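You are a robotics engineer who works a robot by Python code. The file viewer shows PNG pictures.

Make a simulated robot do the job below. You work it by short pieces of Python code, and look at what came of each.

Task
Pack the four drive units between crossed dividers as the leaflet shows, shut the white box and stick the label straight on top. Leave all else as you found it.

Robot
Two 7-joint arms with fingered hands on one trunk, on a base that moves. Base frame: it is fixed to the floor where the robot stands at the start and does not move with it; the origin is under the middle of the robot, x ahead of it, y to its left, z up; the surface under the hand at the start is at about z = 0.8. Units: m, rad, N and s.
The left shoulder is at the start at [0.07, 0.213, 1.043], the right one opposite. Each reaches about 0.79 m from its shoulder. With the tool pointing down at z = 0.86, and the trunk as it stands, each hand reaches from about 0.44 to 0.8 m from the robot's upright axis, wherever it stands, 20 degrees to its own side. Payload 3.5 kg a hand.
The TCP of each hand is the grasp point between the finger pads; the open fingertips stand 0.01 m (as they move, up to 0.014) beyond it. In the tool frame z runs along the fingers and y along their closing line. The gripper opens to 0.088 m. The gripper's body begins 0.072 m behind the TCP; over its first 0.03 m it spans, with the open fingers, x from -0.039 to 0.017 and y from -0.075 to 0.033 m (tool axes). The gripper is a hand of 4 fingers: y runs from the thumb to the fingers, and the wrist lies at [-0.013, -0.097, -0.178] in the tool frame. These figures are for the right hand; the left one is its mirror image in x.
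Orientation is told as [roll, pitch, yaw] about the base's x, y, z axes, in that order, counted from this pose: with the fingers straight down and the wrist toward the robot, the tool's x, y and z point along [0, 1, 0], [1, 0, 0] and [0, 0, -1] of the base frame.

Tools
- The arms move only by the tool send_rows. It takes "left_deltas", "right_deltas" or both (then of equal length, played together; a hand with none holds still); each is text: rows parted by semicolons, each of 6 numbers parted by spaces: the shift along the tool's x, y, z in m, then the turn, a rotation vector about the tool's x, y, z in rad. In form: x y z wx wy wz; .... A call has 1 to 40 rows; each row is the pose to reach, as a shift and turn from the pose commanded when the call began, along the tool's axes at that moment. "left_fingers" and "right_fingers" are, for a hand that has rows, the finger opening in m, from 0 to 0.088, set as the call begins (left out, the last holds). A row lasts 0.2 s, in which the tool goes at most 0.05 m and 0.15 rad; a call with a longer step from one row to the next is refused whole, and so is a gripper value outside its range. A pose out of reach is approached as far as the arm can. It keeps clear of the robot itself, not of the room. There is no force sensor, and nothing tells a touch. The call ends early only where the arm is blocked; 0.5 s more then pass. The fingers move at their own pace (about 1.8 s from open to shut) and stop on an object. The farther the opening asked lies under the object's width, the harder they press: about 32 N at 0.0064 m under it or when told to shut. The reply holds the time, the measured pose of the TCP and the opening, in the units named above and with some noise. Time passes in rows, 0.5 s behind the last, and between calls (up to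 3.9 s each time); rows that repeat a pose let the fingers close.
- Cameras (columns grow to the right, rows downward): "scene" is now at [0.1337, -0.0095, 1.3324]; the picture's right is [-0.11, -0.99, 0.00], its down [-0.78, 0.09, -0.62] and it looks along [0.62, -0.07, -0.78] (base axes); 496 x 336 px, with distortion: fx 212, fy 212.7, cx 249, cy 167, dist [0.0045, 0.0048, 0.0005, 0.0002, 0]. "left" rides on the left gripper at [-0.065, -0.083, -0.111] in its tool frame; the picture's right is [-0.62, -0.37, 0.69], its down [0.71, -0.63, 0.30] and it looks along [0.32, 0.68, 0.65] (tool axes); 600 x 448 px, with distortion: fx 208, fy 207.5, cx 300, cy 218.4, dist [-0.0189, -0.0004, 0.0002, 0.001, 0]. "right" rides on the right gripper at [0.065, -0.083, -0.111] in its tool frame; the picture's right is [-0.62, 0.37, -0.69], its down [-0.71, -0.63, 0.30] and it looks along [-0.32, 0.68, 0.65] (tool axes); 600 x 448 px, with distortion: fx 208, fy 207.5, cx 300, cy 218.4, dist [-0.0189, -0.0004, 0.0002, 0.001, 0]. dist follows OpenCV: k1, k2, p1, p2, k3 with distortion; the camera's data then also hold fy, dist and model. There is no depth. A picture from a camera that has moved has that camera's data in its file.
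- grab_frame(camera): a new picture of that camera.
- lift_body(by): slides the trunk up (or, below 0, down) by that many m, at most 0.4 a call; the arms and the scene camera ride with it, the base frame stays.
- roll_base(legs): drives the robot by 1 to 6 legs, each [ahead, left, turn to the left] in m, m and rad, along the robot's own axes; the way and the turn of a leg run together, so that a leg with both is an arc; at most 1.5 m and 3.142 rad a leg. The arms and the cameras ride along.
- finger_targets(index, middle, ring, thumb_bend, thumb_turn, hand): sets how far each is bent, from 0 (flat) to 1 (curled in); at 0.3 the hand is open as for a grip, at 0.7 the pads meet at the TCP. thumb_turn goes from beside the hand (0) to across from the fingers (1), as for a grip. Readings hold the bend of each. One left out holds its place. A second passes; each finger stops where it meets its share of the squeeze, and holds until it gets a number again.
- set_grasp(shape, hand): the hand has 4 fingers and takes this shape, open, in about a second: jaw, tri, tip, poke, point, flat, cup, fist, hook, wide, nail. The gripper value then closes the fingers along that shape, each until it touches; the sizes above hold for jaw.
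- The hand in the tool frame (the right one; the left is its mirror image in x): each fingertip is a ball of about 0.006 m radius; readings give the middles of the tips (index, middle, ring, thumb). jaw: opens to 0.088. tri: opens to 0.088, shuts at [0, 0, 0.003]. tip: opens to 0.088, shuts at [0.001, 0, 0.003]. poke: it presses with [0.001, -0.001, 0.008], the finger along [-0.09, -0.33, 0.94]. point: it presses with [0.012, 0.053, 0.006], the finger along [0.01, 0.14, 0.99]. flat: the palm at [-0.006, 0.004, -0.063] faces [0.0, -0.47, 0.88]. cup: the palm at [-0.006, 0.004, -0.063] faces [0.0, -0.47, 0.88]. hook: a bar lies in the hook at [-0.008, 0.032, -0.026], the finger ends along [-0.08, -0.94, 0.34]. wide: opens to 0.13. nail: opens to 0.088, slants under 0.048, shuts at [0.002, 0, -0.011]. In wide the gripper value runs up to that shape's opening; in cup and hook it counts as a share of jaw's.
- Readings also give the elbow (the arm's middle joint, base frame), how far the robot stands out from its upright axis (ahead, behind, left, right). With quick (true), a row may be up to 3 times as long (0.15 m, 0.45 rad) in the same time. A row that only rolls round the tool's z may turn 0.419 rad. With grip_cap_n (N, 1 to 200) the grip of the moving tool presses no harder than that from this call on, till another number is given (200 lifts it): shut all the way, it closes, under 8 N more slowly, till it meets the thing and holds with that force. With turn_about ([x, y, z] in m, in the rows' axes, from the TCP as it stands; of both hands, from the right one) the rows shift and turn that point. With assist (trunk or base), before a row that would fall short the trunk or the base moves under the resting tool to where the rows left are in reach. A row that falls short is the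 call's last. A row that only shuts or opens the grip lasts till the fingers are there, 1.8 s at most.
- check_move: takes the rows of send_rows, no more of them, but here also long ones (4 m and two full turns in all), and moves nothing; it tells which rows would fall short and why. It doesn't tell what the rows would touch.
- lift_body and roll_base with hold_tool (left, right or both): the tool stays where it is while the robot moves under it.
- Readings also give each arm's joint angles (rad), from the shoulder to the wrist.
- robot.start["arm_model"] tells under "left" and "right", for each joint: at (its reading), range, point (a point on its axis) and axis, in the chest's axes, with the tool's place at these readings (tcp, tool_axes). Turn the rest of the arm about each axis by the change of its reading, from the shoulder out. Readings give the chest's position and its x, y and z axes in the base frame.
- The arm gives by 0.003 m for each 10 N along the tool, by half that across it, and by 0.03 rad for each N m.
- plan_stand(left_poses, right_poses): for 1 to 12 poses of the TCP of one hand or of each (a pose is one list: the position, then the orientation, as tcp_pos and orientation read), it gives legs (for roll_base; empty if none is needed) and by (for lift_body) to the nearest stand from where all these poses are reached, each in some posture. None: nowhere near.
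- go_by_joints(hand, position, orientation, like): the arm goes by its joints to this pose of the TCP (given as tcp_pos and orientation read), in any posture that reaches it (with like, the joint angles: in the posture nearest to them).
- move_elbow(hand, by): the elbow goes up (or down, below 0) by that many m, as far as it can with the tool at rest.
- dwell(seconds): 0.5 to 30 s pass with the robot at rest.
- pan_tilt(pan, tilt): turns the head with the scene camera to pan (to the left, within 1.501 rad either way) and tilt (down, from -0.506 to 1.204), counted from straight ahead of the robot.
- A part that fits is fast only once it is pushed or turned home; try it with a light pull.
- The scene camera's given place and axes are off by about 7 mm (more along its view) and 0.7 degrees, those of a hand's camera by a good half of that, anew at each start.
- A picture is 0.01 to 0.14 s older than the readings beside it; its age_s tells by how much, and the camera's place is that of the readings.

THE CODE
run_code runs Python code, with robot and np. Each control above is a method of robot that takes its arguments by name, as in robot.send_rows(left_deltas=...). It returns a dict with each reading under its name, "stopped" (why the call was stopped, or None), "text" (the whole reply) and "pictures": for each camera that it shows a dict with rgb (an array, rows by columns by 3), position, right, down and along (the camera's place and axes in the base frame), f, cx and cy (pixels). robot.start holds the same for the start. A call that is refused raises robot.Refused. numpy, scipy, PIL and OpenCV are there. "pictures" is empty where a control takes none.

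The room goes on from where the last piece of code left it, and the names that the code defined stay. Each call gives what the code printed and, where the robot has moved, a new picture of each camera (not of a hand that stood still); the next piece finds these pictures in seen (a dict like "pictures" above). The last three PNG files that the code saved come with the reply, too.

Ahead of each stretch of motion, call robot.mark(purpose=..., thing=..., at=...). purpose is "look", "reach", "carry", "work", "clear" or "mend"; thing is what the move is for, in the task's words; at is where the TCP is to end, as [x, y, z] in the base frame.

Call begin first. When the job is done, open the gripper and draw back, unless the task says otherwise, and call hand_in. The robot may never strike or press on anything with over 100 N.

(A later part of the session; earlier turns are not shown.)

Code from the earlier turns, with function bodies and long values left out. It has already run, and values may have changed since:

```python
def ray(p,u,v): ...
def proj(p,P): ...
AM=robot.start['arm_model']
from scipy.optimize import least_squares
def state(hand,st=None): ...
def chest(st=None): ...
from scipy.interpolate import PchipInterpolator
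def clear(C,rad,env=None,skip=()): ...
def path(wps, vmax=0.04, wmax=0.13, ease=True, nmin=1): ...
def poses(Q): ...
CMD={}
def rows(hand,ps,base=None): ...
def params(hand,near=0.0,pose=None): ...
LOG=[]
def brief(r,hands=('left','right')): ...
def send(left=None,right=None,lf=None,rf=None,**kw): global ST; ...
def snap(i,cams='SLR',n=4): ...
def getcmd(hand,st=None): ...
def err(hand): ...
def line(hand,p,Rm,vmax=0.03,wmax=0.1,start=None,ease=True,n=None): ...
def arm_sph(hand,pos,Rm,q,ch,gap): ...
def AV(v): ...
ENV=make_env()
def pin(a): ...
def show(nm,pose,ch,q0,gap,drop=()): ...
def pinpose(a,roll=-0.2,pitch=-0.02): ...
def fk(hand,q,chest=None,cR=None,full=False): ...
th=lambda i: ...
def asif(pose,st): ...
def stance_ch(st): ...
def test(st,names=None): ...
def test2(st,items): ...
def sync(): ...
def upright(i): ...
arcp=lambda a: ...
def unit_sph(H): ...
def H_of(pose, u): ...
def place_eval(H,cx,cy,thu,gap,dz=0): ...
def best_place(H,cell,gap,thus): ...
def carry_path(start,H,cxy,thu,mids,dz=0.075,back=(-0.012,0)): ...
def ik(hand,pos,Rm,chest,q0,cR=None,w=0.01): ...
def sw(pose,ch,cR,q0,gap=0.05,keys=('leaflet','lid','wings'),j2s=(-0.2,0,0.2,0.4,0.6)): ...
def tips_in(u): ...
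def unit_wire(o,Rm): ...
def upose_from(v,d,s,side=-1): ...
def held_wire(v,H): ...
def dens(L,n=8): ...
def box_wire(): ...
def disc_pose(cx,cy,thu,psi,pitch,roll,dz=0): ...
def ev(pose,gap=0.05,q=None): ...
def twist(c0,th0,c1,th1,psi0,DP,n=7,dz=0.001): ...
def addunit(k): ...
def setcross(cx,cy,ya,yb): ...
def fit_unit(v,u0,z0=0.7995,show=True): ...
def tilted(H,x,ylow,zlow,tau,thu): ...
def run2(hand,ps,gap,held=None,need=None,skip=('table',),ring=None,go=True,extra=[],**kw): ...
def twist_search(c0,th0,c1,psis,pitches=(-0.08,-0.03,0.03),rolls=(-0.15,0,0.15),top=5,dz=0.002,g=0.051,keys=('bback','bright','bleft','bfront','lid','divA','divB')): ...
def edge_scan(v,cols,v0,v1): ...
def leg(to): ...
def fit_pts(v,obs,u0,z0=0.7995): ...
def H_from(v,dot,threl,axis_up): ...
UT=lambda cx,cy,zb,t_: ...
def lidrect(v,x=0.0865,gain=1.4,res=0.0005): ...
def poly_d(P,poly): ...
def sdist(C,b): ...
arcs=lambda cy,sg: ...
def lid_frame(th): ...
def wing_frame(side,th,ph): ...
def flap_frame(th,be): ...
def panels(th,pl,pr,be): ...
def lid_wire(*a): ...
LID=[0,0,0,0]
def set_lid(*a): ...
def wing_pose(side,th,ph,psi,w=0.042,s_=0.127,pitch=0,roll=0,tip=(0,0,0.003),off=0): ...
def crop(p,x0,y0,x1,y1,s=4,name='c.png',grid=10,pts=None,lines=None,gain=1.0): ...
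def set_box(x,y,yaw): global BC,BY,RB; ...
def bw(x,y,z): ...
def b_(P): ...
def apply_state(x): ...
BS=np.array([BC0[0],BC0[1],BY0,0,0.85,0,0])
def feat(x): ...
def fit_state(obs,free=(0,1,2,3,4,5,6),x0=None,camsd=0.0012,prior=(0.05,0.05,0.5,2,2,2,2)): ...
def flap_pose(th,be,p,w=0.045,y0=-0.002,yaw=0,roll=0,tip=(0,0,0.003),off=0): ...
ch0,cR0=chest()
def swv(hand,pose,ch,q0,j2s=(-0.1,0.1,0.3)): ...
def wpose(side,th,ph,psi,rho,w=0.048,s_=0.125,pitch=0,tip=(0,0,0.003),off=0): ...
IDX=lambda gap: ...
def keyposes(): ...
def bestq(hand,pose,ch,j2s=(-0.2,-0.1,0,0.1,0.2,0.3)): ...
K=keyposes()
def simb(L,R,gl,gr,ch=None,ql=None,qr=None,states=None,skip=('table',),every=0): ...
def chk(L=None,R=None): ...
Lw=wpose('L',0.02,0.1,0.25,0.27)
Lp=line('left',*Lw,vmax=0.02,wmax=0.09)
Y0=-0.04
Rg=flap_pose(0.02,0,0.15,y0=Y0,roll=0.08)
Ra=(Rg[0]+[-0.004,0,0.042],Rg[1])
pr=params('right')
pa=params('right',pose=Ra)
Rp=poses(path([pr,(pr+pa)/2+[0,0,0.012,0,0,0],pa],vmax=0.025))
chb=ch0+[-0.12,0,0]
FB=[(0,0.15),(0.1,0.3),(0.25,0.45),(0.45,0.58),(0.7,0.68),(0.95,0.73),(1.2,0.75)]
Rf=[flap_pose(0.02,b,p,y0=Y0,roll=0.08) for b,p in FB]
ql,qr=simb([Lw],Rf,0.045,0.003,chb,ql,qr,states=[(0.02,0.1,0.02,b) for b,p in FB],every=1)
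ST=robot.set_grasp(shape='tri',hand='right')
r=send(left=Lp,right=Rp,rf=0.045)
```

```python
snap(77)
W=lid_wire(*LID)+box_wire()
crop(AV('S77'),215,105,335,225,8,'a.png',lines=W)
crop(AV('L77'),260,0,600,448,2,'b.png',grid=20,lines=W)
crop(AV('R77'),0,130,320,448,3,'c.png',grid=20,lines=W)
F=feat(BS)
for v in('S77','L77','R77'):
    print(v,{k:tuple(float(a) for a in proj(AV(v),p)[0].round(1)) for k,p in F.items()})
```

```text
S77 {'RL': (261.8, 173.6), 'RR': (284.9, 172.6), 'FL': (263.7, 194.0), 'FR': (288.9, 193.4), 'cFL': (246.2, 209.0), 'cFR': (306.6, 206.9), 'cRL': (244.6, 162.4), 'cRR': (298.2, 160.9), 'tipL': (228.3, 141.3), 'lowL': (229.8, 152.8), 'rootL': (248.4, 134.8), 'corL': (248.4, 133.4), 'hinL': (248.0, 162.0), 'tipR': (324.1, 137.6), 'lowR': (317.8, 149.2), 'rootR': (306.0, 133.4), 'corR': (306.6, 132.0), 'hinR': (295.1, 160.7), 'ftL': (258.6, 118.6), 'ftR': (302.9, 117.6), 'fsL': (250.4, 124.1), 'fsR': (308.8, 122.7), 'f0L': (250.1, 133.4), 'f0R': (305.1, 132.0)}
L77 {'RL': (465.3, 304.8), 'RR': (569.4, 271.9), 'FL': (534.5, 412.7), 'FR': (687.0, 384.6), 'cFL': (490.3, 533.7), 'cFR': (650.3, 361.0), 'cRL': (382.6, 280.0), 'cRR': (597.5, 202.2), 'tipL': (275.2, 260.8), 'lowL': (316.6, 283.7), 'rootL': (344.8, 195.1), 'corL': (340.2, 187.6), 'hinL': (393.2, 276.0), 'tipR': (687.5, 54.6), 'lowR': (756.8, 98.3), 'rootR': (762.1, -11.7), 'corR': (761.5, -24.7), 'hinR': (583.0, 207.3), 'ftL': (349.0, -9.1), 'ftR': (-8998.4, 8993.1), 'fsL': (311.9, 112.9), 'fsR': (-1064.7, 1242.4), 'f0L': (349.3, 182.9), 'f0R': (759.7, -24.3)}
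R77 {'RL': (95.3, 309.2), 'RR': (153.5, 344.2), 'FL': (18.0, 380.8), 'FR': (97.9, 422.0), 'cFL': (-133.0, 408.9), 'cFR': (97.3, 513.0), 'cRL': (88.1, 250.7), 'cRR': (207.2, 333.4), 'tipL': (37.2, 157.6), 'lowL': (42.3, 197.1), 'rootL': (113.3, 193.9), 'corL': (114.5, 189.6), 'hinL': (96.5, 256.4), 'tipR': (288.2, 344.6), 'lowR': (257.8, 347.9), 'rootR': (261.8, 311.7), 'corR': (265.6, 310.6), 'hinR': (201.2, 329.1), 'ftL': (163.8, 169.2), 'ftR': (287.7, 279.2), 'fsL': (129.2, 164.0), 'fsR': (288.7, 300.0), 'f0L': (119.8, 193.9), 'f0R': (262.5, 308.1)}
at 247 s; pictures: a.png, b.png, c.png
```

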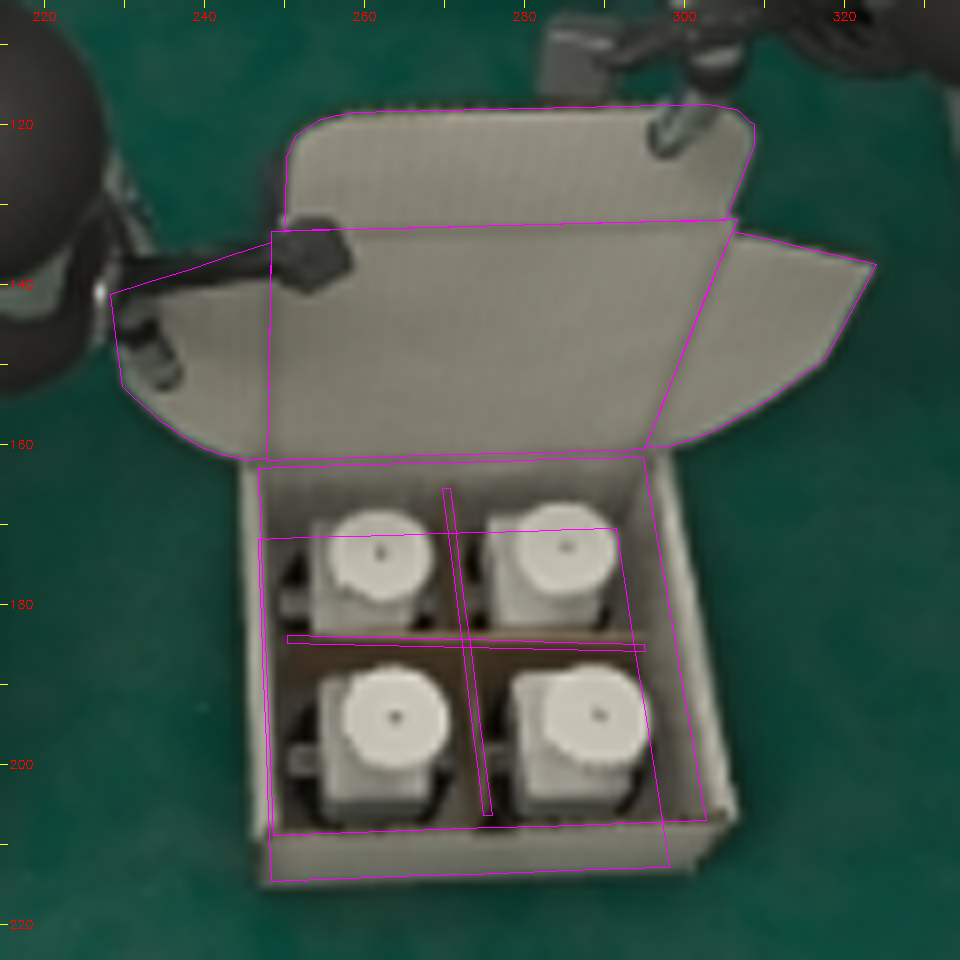

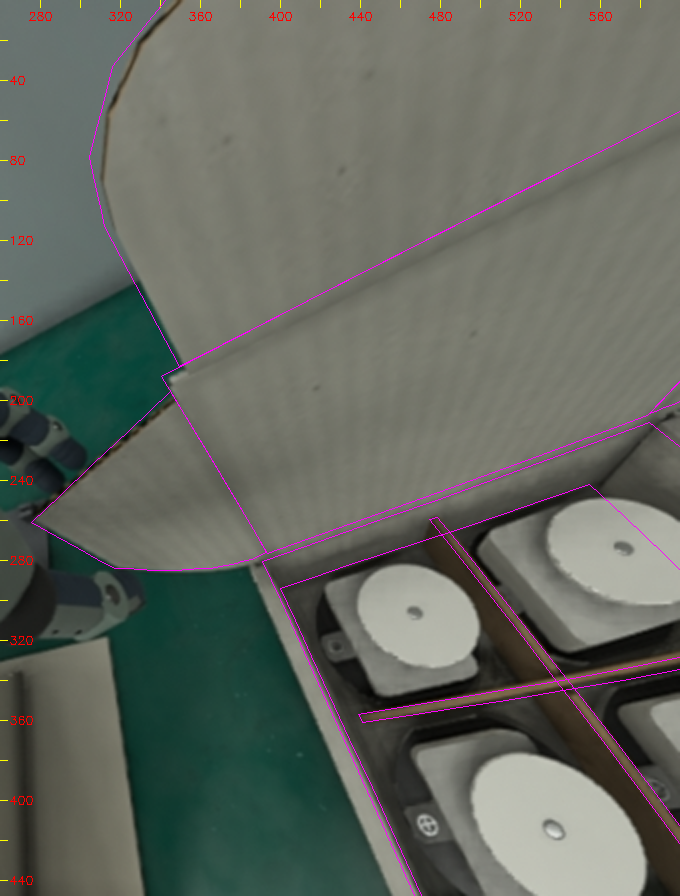

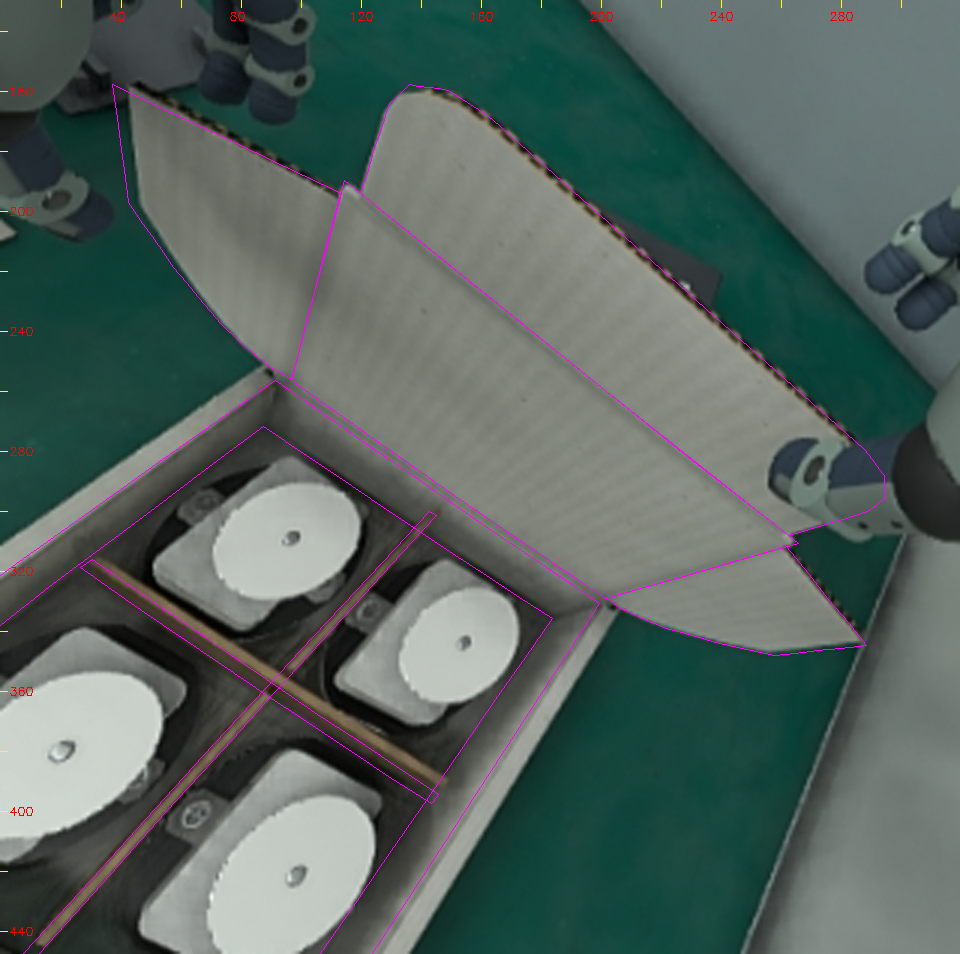

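```python
x=fit_state({'S77':{'RL':(262.0,173.6),'RR':(285.3,172.7),'FL':(263.9,194.1),'FR':(289.4,193.8),'tipR':(324.0,137.6),'lowR':(317.7,149.3)},
 'L77':{'RL':(467.3,306.3),'RR':(571.5,274.0),'FL':(536.8,414.6),'tipL':(276.5,259.5),'lowL':(317.5,283.3),'corL':(344.3,189.0)},
 'R77':{'RL':(96.8,308.8),'RR':(154.2,344.0),'FL':(20.2,379.6),'FR':(98.3,421.2),'tipL':(42.5,159.3),'lowL':(46.5,198.0),'tipR':(287.3,344.3),'lowR':(257.5,347.3),'corL':(115.0,191.0)}},free=(0,1,2,3,4,5))
apply_state(x)
robot.mark(purpose='reach',thing='front flap of the white box lid',at=[float(v) for v in Ra[0]])
X,Y,H=ST['robot x, y, heading']
ST=robot.roll_base(legs=[leg((X-0.12,Y,H))],hold_tool='both');LOG.append(ST);brief(ST);print(ST['robot x, y, heading'])
getcmd('left');getcmd('right');sync()
```

```text
state [ 0.5625 -0.0604  0.0255  0.0233  0.0696  0.0011  0.    ] sd [0.0008 0.0007 0.0032 0.004  0.0092 0.0167]
  S77 [-0.      0.0001 -0.0003] {'RL': (-0.0, 0.1), 'RR': (-0.2, 0.1), 'FL': (-0.1, -0.0), 'FR': (-0.3, -0.2), 'tipR': (0.3, 0.1), 'lowR': (0.3, -0.1)}
  L77 [-0.0011 -0.0002 -0.0006] {'RL': (-0.1, -0.4), 'RR': (0.6, -0.7), 'FL': (-0.1, -0.0), 'tipL': (0.3, 0.4), 'lowL': (0.1, -0.6), 'corL': (-0.7, 0.4)}
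  R77 [ 0.0011  0.0001 -0.0021] {'RL': (-0.4, 0.4), 'RR': (-0.2, 0.2), 'FL': (-0.3, 0.4), 'FR': (0.4, -0.0), 'tipL': (-0.5, -0.6), 'lowL': (-0.1, -0.8), 'tipR': (0.6, -0.0), 'lowR': (0.4, 0.1), 'corL': (0.7, 0.4)}
t 249.8 stopped None chest [0.0087, 0.0477, 1.2673]
left [0.6402, 0.0764, 1.0] [-0.268, 0.005, 0.281] gap 0.0451 q [1.974, 0.171, 0.696, 1.485, 0.663, 0.222, 0.244] elbow [0.3781, 0.2535, 1.3618]
right [0.6444, -0.1005, 1.1333] [0.078, -0.146, 0.028] gap 0.0443 q [2.377, -0.066, 0.239, 1.494, 0.082, -0.084, 0.014] elbow [0.2757, -0.1701, 1.4582]
[0.0041, 0.0489, -0.111]
left cmd [0.6384 0.0748 1.0009] [-0.269   0.0027  0.2812]
right cmd [ 0.6445 -0.0988  1.1343] [ 0.0774 -0.1476  0.027 ]
at 250 s; pictures: scene
```

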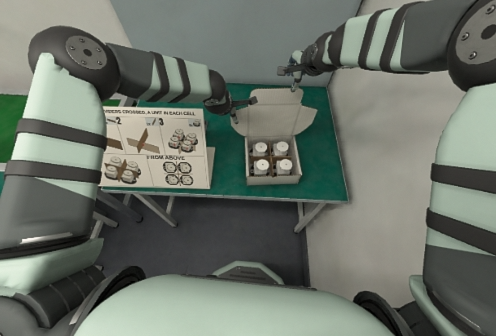

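```python
snap(78,'SR')
F=feat(BS)
crop(AV('S78'),220,75,330,195,8,'a.png',lines=lid_wire(*LID)+box_wire())
TH=BS[3]
Rg=flap_pose(TH,0,0.15,y0=Y0,roll=0.08)
Rp=line('right',*Rg,vmax=0.018)
simb([CMD['left']],Rp,0.045,0.045);chk(None,Rp)
crop(AV('R78'),0,130,320,448,3,'c.png',grid=20,lines=lid_wire(*LID)+box_wire())
```

```text
left {'wingL': (0.0171, 7, 3), 'leaflet': (0.0346, 34, 3), 'lid': (0.0447, 21, 3), 'flap': (0.0563, 30, 0), 'bleft': (0.1242, 21, 0)} margin 0.57
right {'flap': (0.0204, 21, 3), 'lid': (0.0437, 21, 3), 'wingR': (0.0673, 7, 3), 'wall': (0.1206, 66, 3), 'wingL': (0.1292, 0, 3)} margin 0.34
hands (0.06, (46, 45), 3) elbow y -0.173 [1.97 0.17 0.7  1.48 0.66 0.22 0.24] [ 2.27 -0.06  0.25  1.48  0.1   0.01 -0.01]
every row is in reach
right fingertips at the last pose, as now bent (base frame): [[0.673, -0.091, 1.094], [0.674, -0.105, 1.092], [0.634, -0.124, 1.135], [0.617, -0.1, 1.086]]
at 250 s; pictures: scene, a.png, c.png
```

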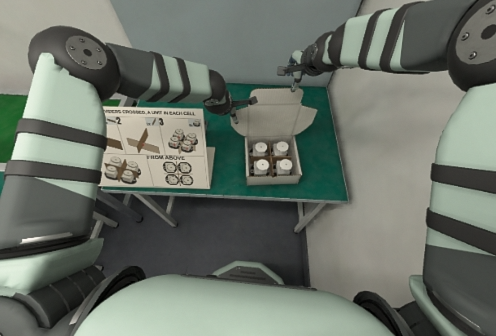

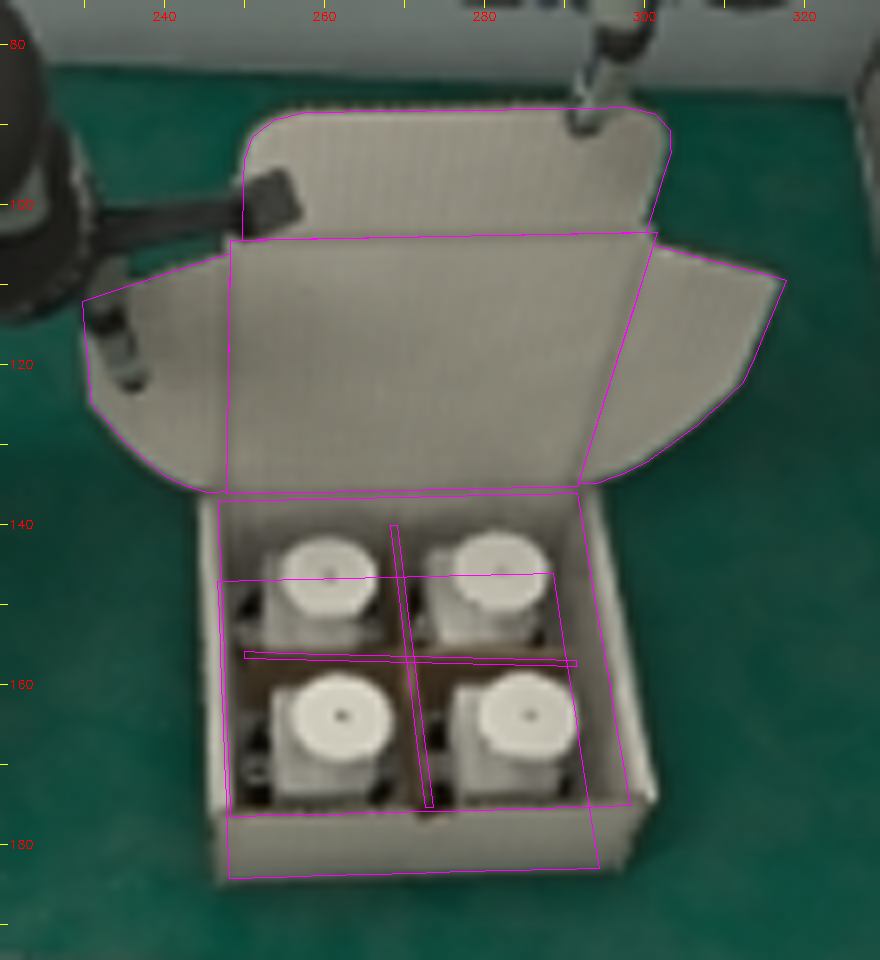

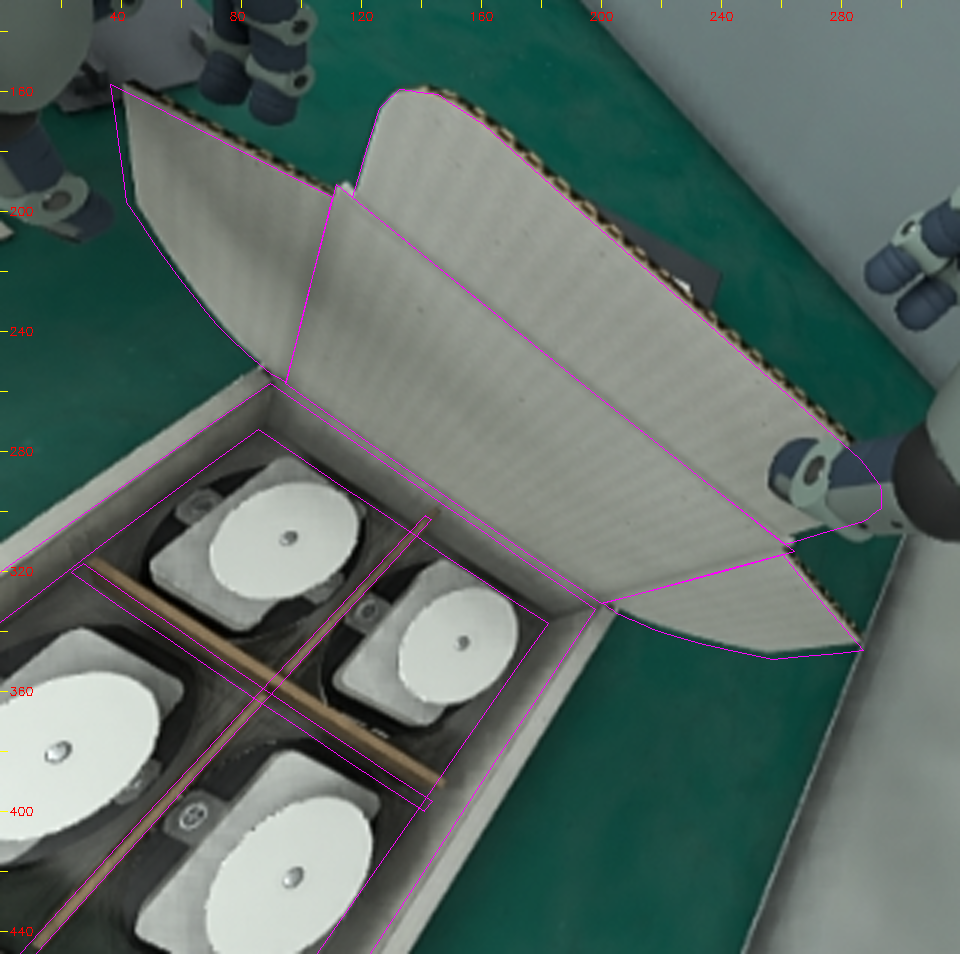

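```python
robot.mark(purpose='reach',thing='front flap of the white box lid',at=[float(v) for v in Rg[0]])
send(right=Rp,rf=0.025)
send(right=[Rg],rf=0.0,grip_cap_n=20)
FBa=np.array(FB);pf=PchipInterpolator(FBa[:,0],FBa[:,1])
bs=[0.04,0.11,0.19,0.28,0.38,0.49,0.6,0.7]
Rf=[flap_pose(TH,b,float(pf(b)),y0=Y0,roll=0.08) for b in bs]
robot.mark(purpose='work',thing='front flap of the white box lid',at=[float(v) for v in Rf[-1][0]])
r=send(right=Rf);print(r['right_fingertips'])
snap(79)
x=np.array(BS);x[6]=0.7;apply_state(x);W=lid_wire(*LID)+box_wire()
crop(AV('S79'),220,75,330,195,8,'a.png',lines=W)
crop(AV('L79'),200,0,600,448,2,'b.png',grid=20,lines=W)
crop(AV('R79'),0,60,400,448,2,'c.png',grid=20,lines=W)
```

```text
t 251.1 stopped None chest [0.0085, 0.0477, 1.2674]
right [0.6467, -0.099, 1.0917] [0.078, -0.147, 0.027] gap 0.0241 q [2.285, -0.077, 0.229, 1.491, 0.077, 0.005, 0.01] elbow [0.2923, -0.1663, 1.4399]
 err right [ 0.0011 -0.0004 -0.0002] [-0.002  0.003  0.001]
t 253.4 stopped None chest [0.0088, 0.0478, 1.2673]
right [0.6463, -0.0993, 1.0917] [0.08, -0.147, 0.027] gap 0.0 q [2.286, -0.075, 0.229, 1.494, 0.077, 0.005, 0.01] elbow [0.2922, -0.1704, 1.4392]
 err right [ 0.0007 -0.0007 -0.0002] [-0.     0.003  0.001]
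t 255.4 stopped None chest [0.0067, 0.0468, 1.2682]
right [0.6135, -0.0998, 1.0853] [0.083, -0.684, 0.025] gap 0.0 q [2.244, -0.086, 0.192, 1.895, 0.016, 0.984, -0.017] elbow [0.3011, -0.1686, 1.4265]
 err right [-0.0019 -0.0005  0.0053] [ 0.002 -0.004  0.001]
[[0.0083, 0.0038, 0.0044], [-0.0083, 0.0037, 0.0027], [-0.0212, -0.004, -0.0544], [-0.0007, -0.0062, 0.002]]
at 255 s; pictures: scene, right, a.png, b.png, c.png
```

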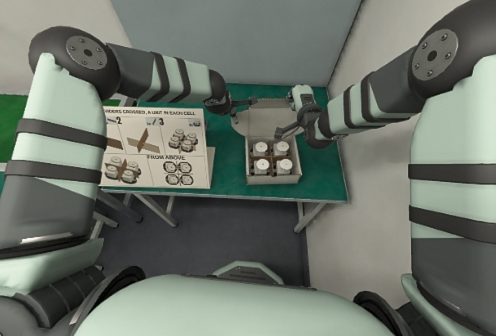

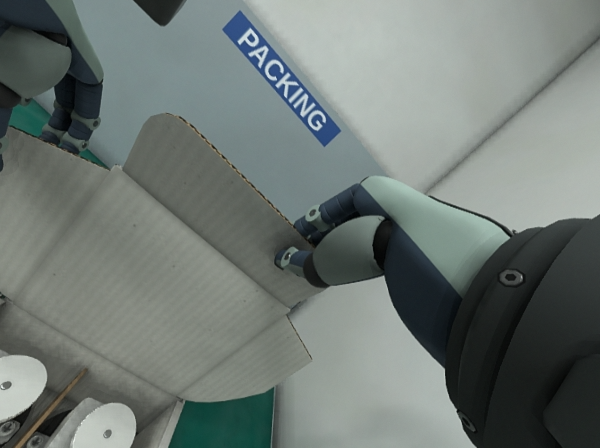

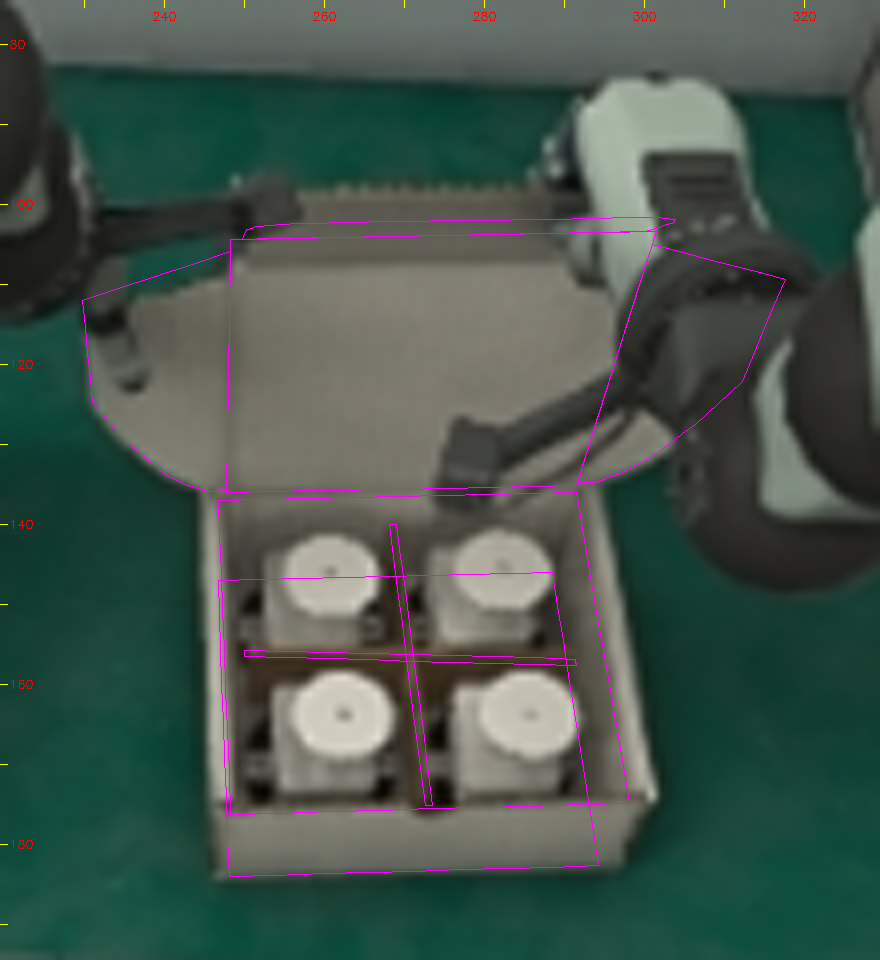

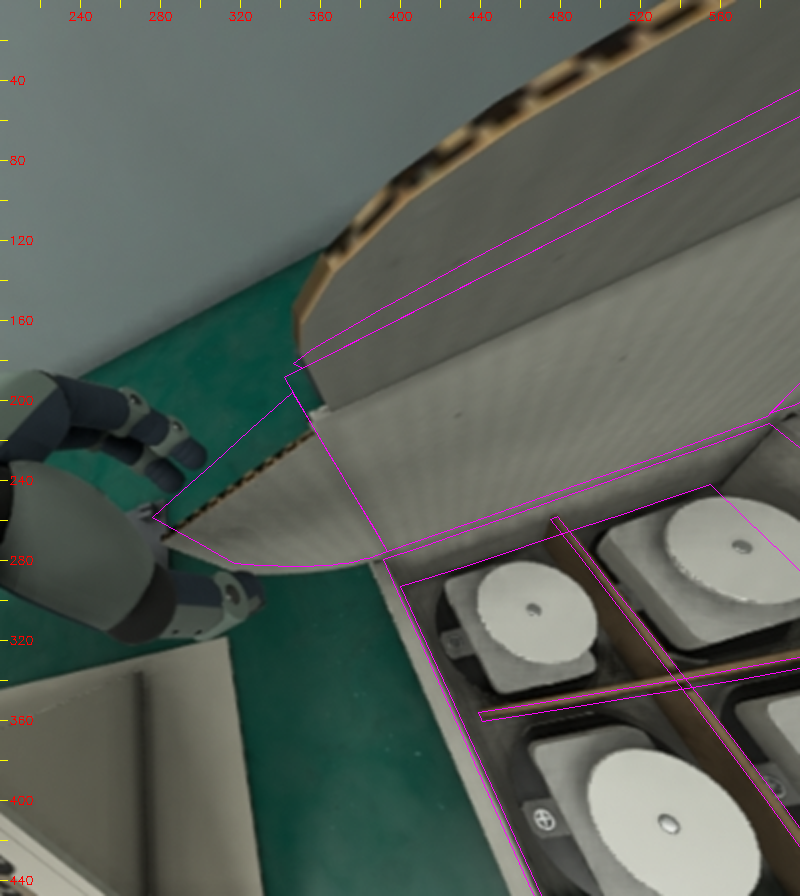

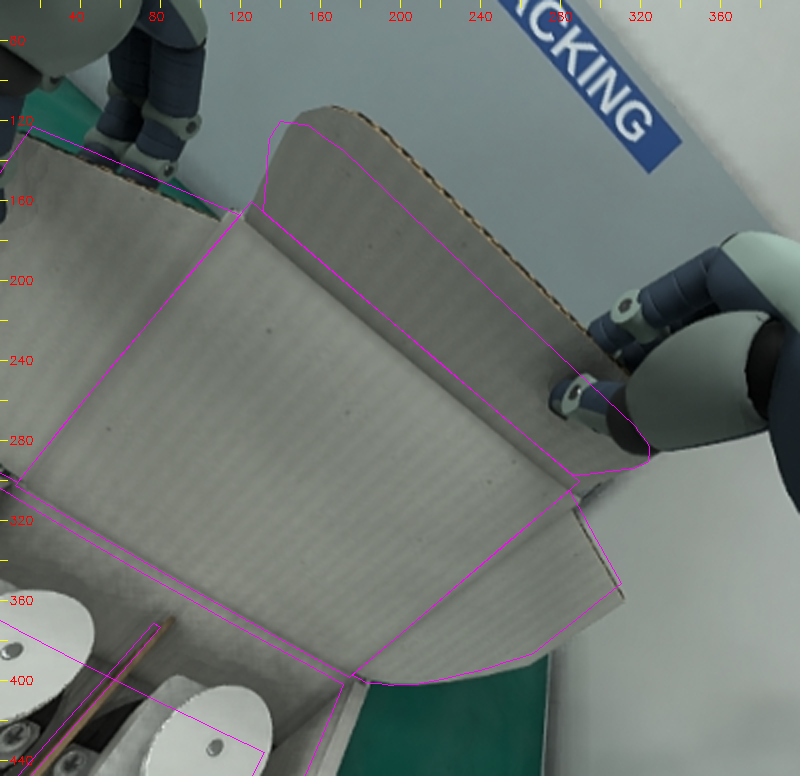

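```python
ob={'S79':{'RL':(260.8,146.0),'RR':(282.4,145.3),'FL':(262.5,163.7),'FR':(285.8,163.7)},
 'L79':{'RL':(466.7,304.5),'RR':(571.3,273.2),'FL':(534.5,411.8),'tipL':(281.0,269.0),'corL':(354.0,206.0),'fsL':(347.5,165.0),'ftL':(402,97)},
 'R79':{'RL':(6,384.5),'RR':(107.3,433.0),'tipR':(312.3,359.5),'corL':(116.5,165),'ftL':(172,114)}}
x=fit_state(ob,free=(0,1,2,3,4,6));apply_state(x)
W=lid_wire(*LID)+box_wire()
crop(AV('S79'),220,75,330,195,8,'a.png',lines=W)
crop(AV('L79'),200,0,600,448,2,'b.png',grid=20,lines=W)
crop(AV('R79'),0,60,400,448,2,'c.png',grid=20,lines=W)
o,y,u,out=flap_frame(x[3],x[6]);tp,Rt=state('right')
for t in np.array(ST['right_fingertips']): d=tp+Rt@t-o;print(np.round([d@y,d@u,d@out],4))
```

```text
state [ 0.5639 -0.0586  0.012   0.06    0.0998  0.0011  0.3582] sd [0.0008 0.0008 0.0031 0.0029 0.0134 0.0088]
  S79 [-0.0003 -0.0019  0.0002] {'RL': (0.0, 0.1), 'RR': (-0.2, 0.3), 'FL': (-0.3, -0.2), 'FR': (-0.3, -0.2)}
  L79 [-0.001  -0.     -0.0083] {'RL': (-4.1, 0.8), 'RR': (-7.6, 2.3), 'FL': (-9.0, -3.2), 'tipL': (1.9, -0.5), 'corL': (-5.6, -1.6), 'fsL': (-7.5, 9.2), 'ftL': (10.8, -5.8)}
  R79 [ 0.0013  0.0019 -0.0019] {'RL': (-10.0, -2.0), 'RR': (-8.2, -0.4), 'tipR': (-4.4, -4.4), 'corL': (1.7, -5.1), 'ftL': (15.4, 9.8)}
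[-0.0331  0.0469 -0.0043]
[-0.0497  0.0471 -0.0043]
[-0.0679  0.0989 -0.0262]
[-0.0423  0.0459 -0.0143]
at 255 s; pictures: a.png, b.png, c.png
```

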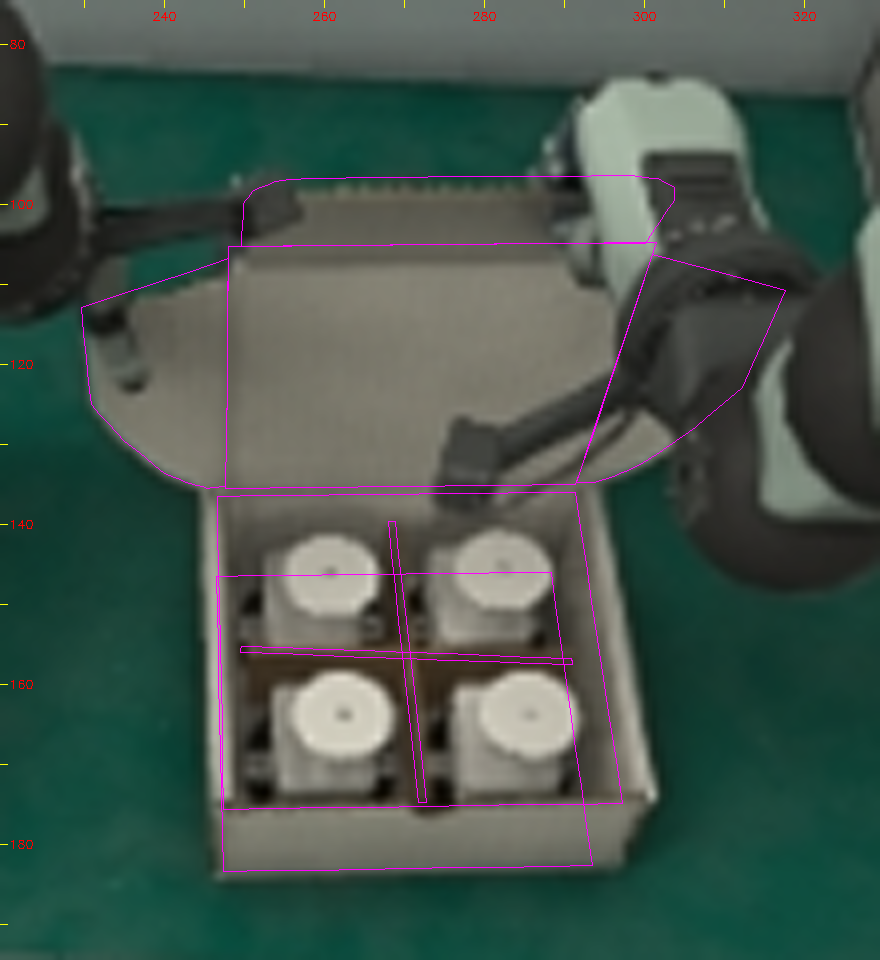

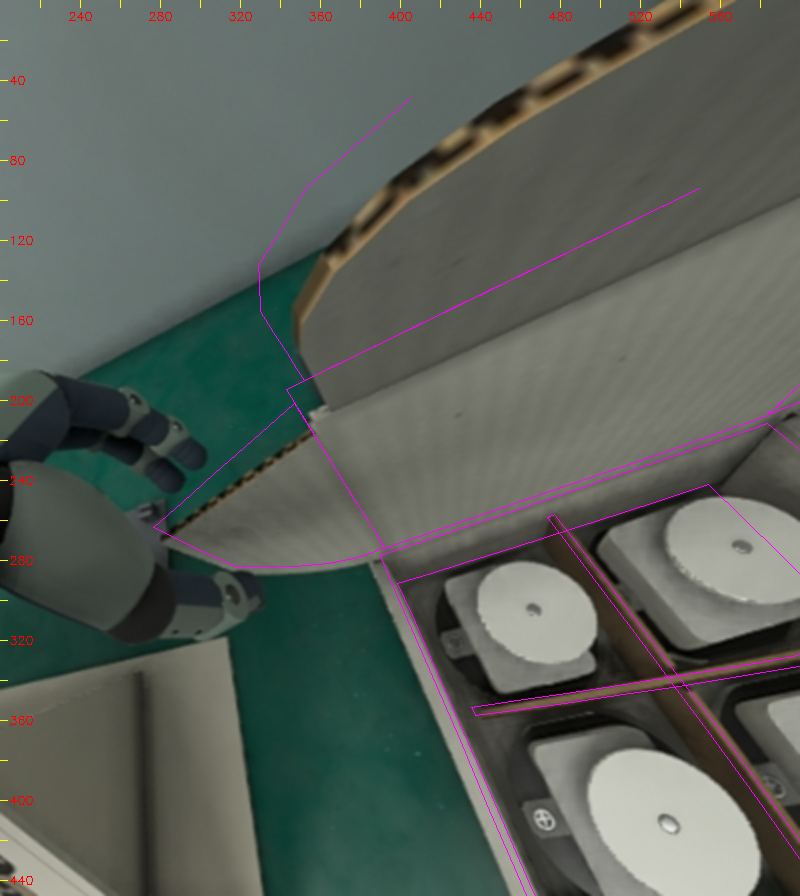

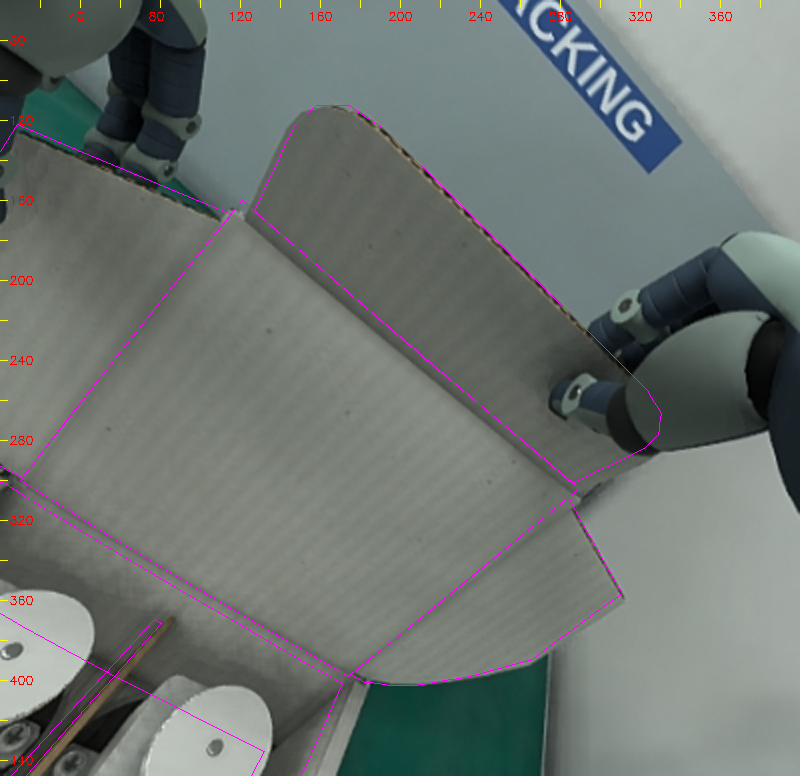

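```python
EDG={'ftop':('ftL','ftR'),'fcre':('corL','corR'),'wtopL':('rootL','tipL'),'wtopR':('rootR','tipR'),'woutL':('tipL','lowL'),'woutR':('tipR','lowR'),'creL':('hinL','corL'),'creR':('hinR','corR'),'fsideL':('f0L','fsL'),'fsideR':('f0R','fsR')}
def fit2(obs,free=(0,1,2,3,4,5,6),x0=None,camsd=0.0012,prior=(0.05,0.05,0.5,2,2,2,2)):
    x0=np.array(BS if x0 is None else x0,float);vs=list(obs);cams={v:AV(v) for v in vs};free=list(free);n=len(free)
    RY={v:{k:[np.ravel(ray(cams[v],*uv)) for uv in o] for k,o in obs[v].items() if k in EDG} for v in vs}
    def res(F,v,d):
        R={};c=np.array(cams[v]['position']);fo=cams[v]['f']
        for k,o in obs[v].items():
            if k in EDG:
                nrm=np.cross(F[EDG[k][0]]+d-c,F[EDG[k][1]]+d-c);nrm/=np.linalg.norm(nrm)
                R[k]=np.array([fo*(r_@nrm)/np.linalg.norm(r_) for r_ in RY[v][k]])
            else: R[k]=proj(cams[v],F[k]+d)[0]-o
        return R
    def f(z):
        x=x0.copy();x[free]=z[:n];F=feat(x);r=[]
        for i,v in enumerate(vs):
            d=z[n+3*i:n+3*i+3];r.append(np.concatenate(list(res(F,v,d).values()))/(0.4 if v[0]=='S' else 1.0));r.append(d/camsd)
        r.append((z[:n]-x0[free])/np.array(prior)[free]);return np.concatenate(r)
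    s=least_squares(f,np.r_[x0[free],np.zeros(3*len(vs))],x_scale=0.01,loss='soft_l1');x=x0.copy();x[free]=s.x[:n]
    sd=np.sqrt(np.diag(np.linalg.pinv(s.jac.T@s.jac)))[:n];F=feat(x)
    print('state',x.round(4),'sd',sd.round(4))
    for i,v in enumerate(vs):
        d=s.x[n+3*i:n+3*i+3];print(' ',v,d.round(4),{k:r_.round(1).tolist() for k,r_ in res(F,v,d).items()})
    return x
def tipsin(hand,fr,x=None):
    x=BS if x is None else x;tp,Rt=state(hand)
    if fr=='flap': o,a,b,c=flap_frame(x[3],x[6])
    elif fr=='lid': o,b,a,c=lid_frame(x[3]);c=-c
    else: o,a,b,c=wing_frame(fr,x[3],x[4] if fr=='L' else x[5])
    print(hand,fr,[np.round([(tp+Rt@t-o)@e for e in(a,b,c)],4).tolist() for t in np.array(ST[hand+'_fingertips'])])
ob={'S79':{'RL':(260.8,146.0),'RR':(282.4,145.3),'FL':(262.5,163.7),'FR':(285.8,163.7),'ftop':[(270,98.1),(283,97.9)],'fcre':[(260,107.5),(285,107.0)]},
 'L79':{'RL':(466.7,304.5),'RR':(571.3,273.2),'FL':(534.5,411.8),'tipL':(281.0,269.0),'corL':(354.0,206.0),'ftop':[(440,72),(540,10)],'fcre':[(450,165),(580,108)]},
 'R79':{'RL':(6,384.5),'RR':(107.3,433.0),'tipR':(312.3,359.5),'corL':(116.5,165),'ftop':[(200,132),(280,213)],'fcre':[(150,193),(250,277)]}}
x=fit2(ob,free=(0,1,2,3,4,6));apply_state(x);tipsin('right','flap');tipsin('left','L')
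```

```text
state [ 0.5638 -0.0619  0.0208  0.1054  0.0144  0.0011  0.2923] sd [0.0014 0.0008 0.0043 0.0042 0.016  0.0108]
  S79 [-0.0001  0.0004  0.0001] {'RL': [0.2, 0.1], 'RR': [-0.0, 0.2], 'FL': [0.0, -0.1], 'FR': [0.0, -0.4], 'ftop': [-0.2, -0.2], 'fcre': [0.3, 0.1]}
  L79 [-0.0017  0.0002 -0.0017] {'RL': [0.1, 0.1], 'RR': [-0.2, -0.5], 'FL': [0.0, -0.4], 'tipL': [-0.2, 0.0], 'corL': [0.8, 3.8], 'ftop': [1.8, -0.5], 'fcre': [-0.5, 1.3]}
  R79 [ 0.0022 -0.0006 -0.0001] {'RL': [-1.2, 0.0], 'RR': [-0.2, -0.2], 'tipR': [0.5, 1.2], 'corL': [1.0, -0.9], 'ftop': [-1.6, -0.5], 'fcre': [0.7, 0.8]}
right flap [[-0.0303, 0.0445, 0.002], [-0.047, 0.0447, 0.0019], [-0.0647, 0.0961, -0.0212], [-0.0395, 0.0432, -0.008]]
left L [[0.0507, 0.1237, 0.0337], [0.0647, 0.1192, 0.0308], [0.0805, 0.1683, -0.0047], [0.0444, 0.129, -0.0224]]
at 255 s; pictures: none, as the robot has not moved
```

```python
bs=[0.76,0.83,0.90,0.96]
Rf=[flap_pose(TH,b,float(pf(b)),y0=Y0,roll=0.08) for b in bs]
d0=Rf[0][0]-CMD['right'][0];print(d0)
robot.mark(purpose='work',thing='front flap of the white box lid',at=[float(v) for v in Rf[-1][0]])
r=send(right=Rf);print(r['right_fingertips'])
snap(80)
def est_from_pinch(w=0.044):
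    tp,Rt=state('right');c=tp+Rt@np.array(ST['right_fingertips'])[[0,1,3,3]].mean(0)
    def f(z):
        o,y,u,out=flap_frame(*z);return [(c-o)@u-w,(c-o)@out]
    return least_squares(f,[0.05,0.8]).x
z=est_from_pinch();print(z)
x=np.array(BS);x[3],x[6]=z;apply_state(x);W=lid_wire(*LID)+box_wire()
crop(AV('S80'),220,75,330,195,8,'a.png',lines=W)
crop(AV('L80'),200,0,600,448,2,'b.png',grid=20,lines=W)
crop(AV('R80'),0,60,400,448,2,'c.png',grid=20,lines=W)
```

```text
[-0.0009 -0.0017 -0.0019]
t 256.6 stopped None chest [0.0059, 0.0486, 1.2661]
right [0.6081, -0.1017, 1.0808] [0.087, -0.748, 0.013] gap 0.0 q [2.199, -0.091, 0.188, 1.909, 0.023, 1.108, -0.014] elbow [0.3078, -0.166, 1.4156]
 err right [-0.0006 -0.0005  0.0097] [ 0.005 -0.017 -0.003]
[[0.0083, 0.0038, 0.0044], [-0.0089, 0.0047, 0.0039], [-0.0212, -0.004, -0.0544], [-0.0002, -0.005, 0.0019]]
[0.0918 0.5579]
at 257 s; pictures: scene, right, a.png, b.png, c.png
```

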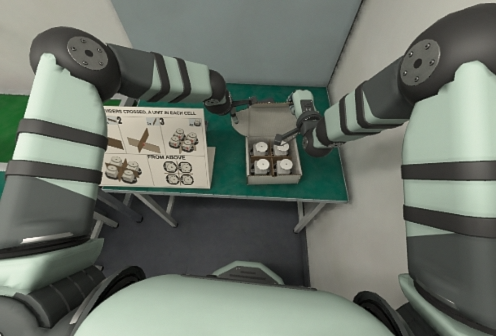

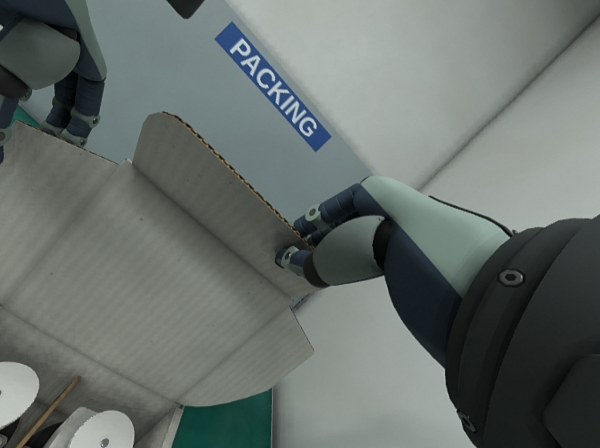

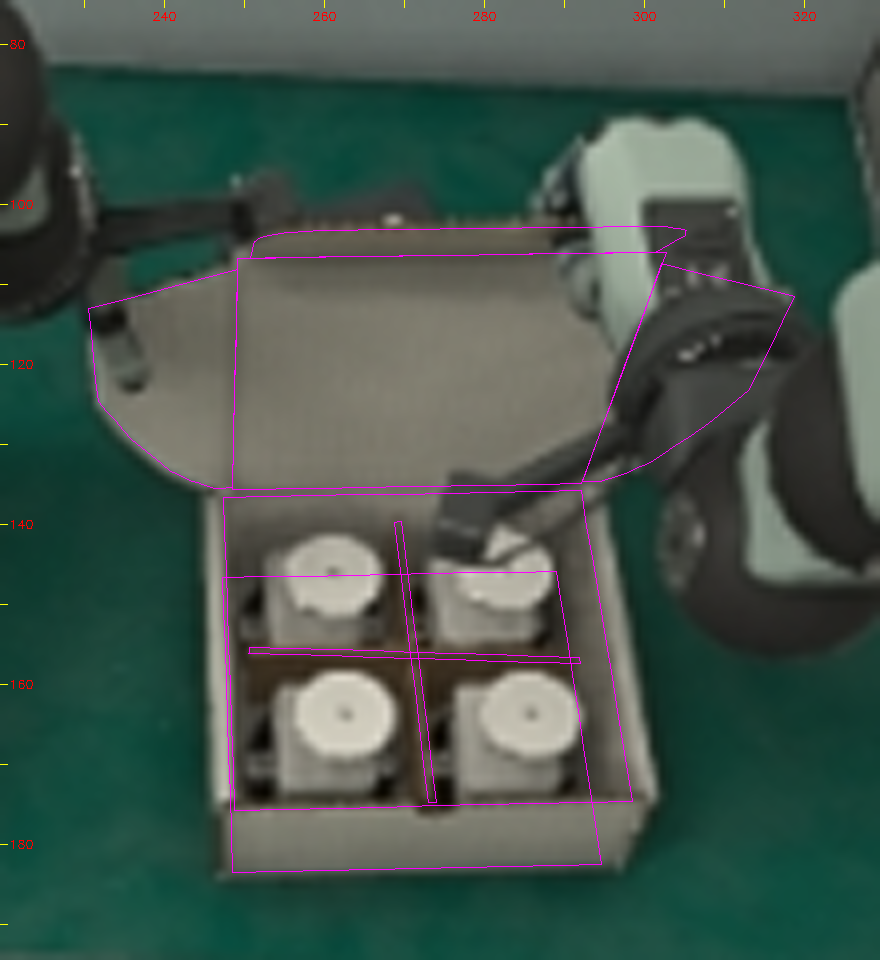

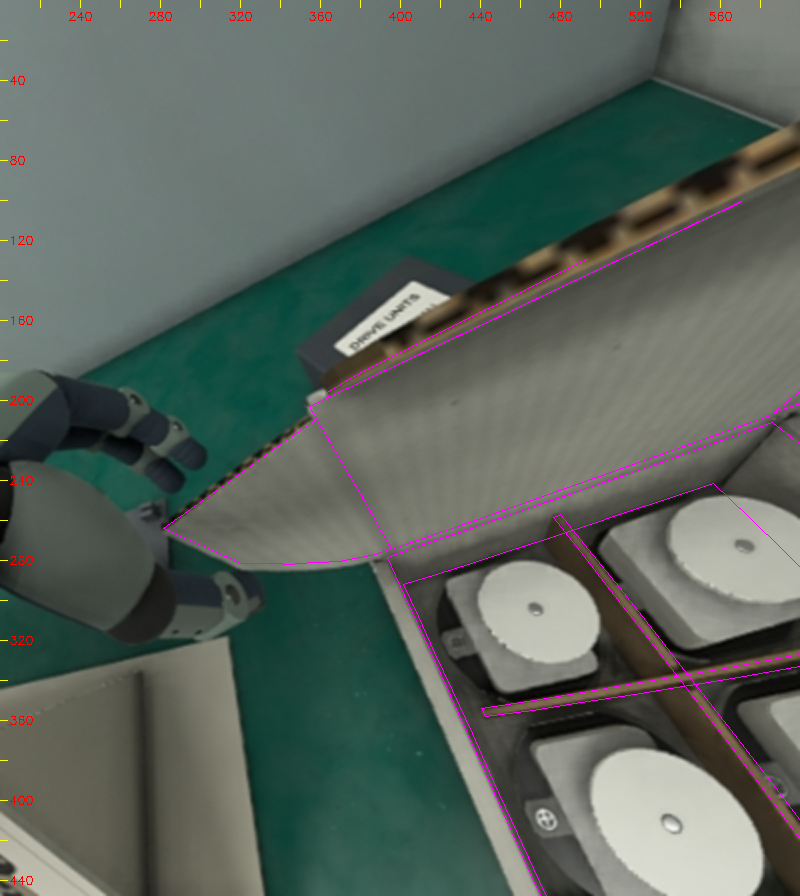

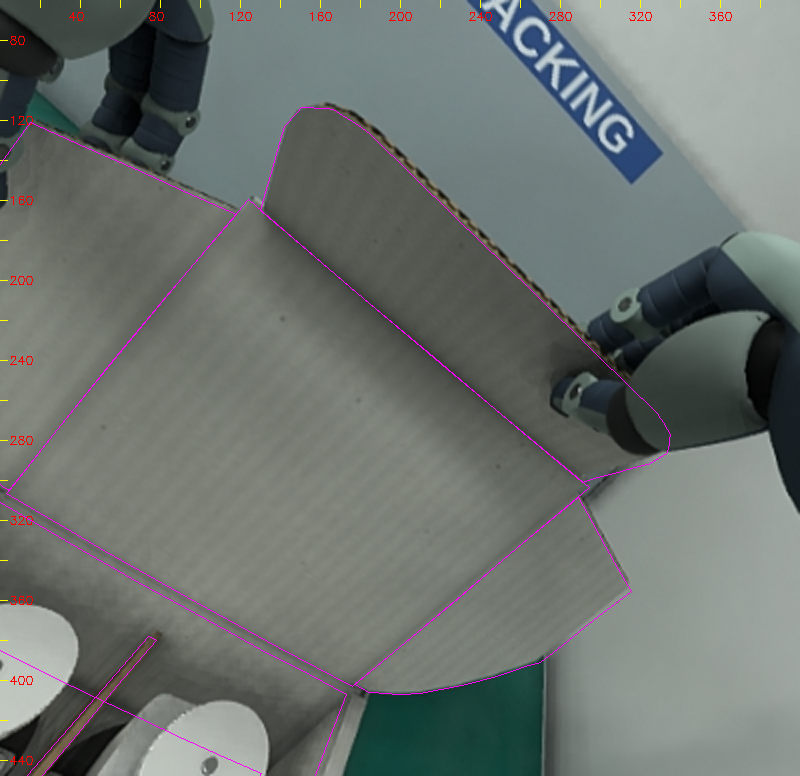

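```python
print(ST['chest axes'],LOG[-2]['chest axes'],LOG[-3]['chest axes'])
ST=robot.dwell(seconds=3);LOG.append(ST);brief(ST,['right']);print(err('right'),ST['chest axes'],ST['right_fingertips'],est_from_pinch())
# joint-space view of the give
for r in LOG[-4:]:
    ch,cR=chest(r);t,T=fk('right',np.array(r['right_joint angles']),ch,cR);print(t.round(4),np.array(r['right_tcp_pos']),ch)
```

```text
[[0.9943, -0.1066, -0.0013], [0.1066, 0.9943, -0.001], [0.0014, 0.0008, 1.0]] [[0.9943, -0.1067, -0.0022], [0.1067, 0.9943, -0.0002], [0.0022, -0.0001, 1.0]] [[0.9943, -0.1067, -0.0044], [0.1067, 0.9943, -0.0003], [0.0044, -0.0001, 1.0]]
t 259.7 stopped None chest [0.0071, 0.048, 1.2672]
right [0.6089, -0.1023, 1.0781] [0.086, -0.748, 0.013] gap 0.0 q [2.196, -0.091, 0.187, 1.909, 0.021, 1.108, -0.014] elbow [0.3078, -0.166, 1.4156]
(array([ 0.0002, -0.0011,  0.007 ]), array([ 0.0047, -0.0168, -0.0037])) [[0.9943, -0.1068, -0.0019], [0.1068, 0.9943, -0.0006], [0.0019, 0.0004, 1.0]] [[0.0083, 0.0038, 0.0044], [-0.0067, 0.004, 0.0026], [-0.0212, -0.004, -0.0544], [-0.0013, -0.0053, 0.0022]] [0.0676 0.6916]
[ 0.6434 -0.0983  1.0936] [ 0.6463 -0.0993  1.0917] [0.0088 0.0478 1.2673]
[ 0.6116 -0.1008  1.0894] [ 0.6135 -0.0998  1.0853] [0.0067 0.0468 1.2682]
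[ 0.6068 -0.1009  1.0817] [ 0.6081 -0.1017  1.0808] [0.0059 0.0486 1.2661]
[ 0.6073 -0.1016  1.0807] [ 0.6089 -0.1023  1.0781] [0.0071 0.048  1.2672]
at 260 s; pictures: scene
```

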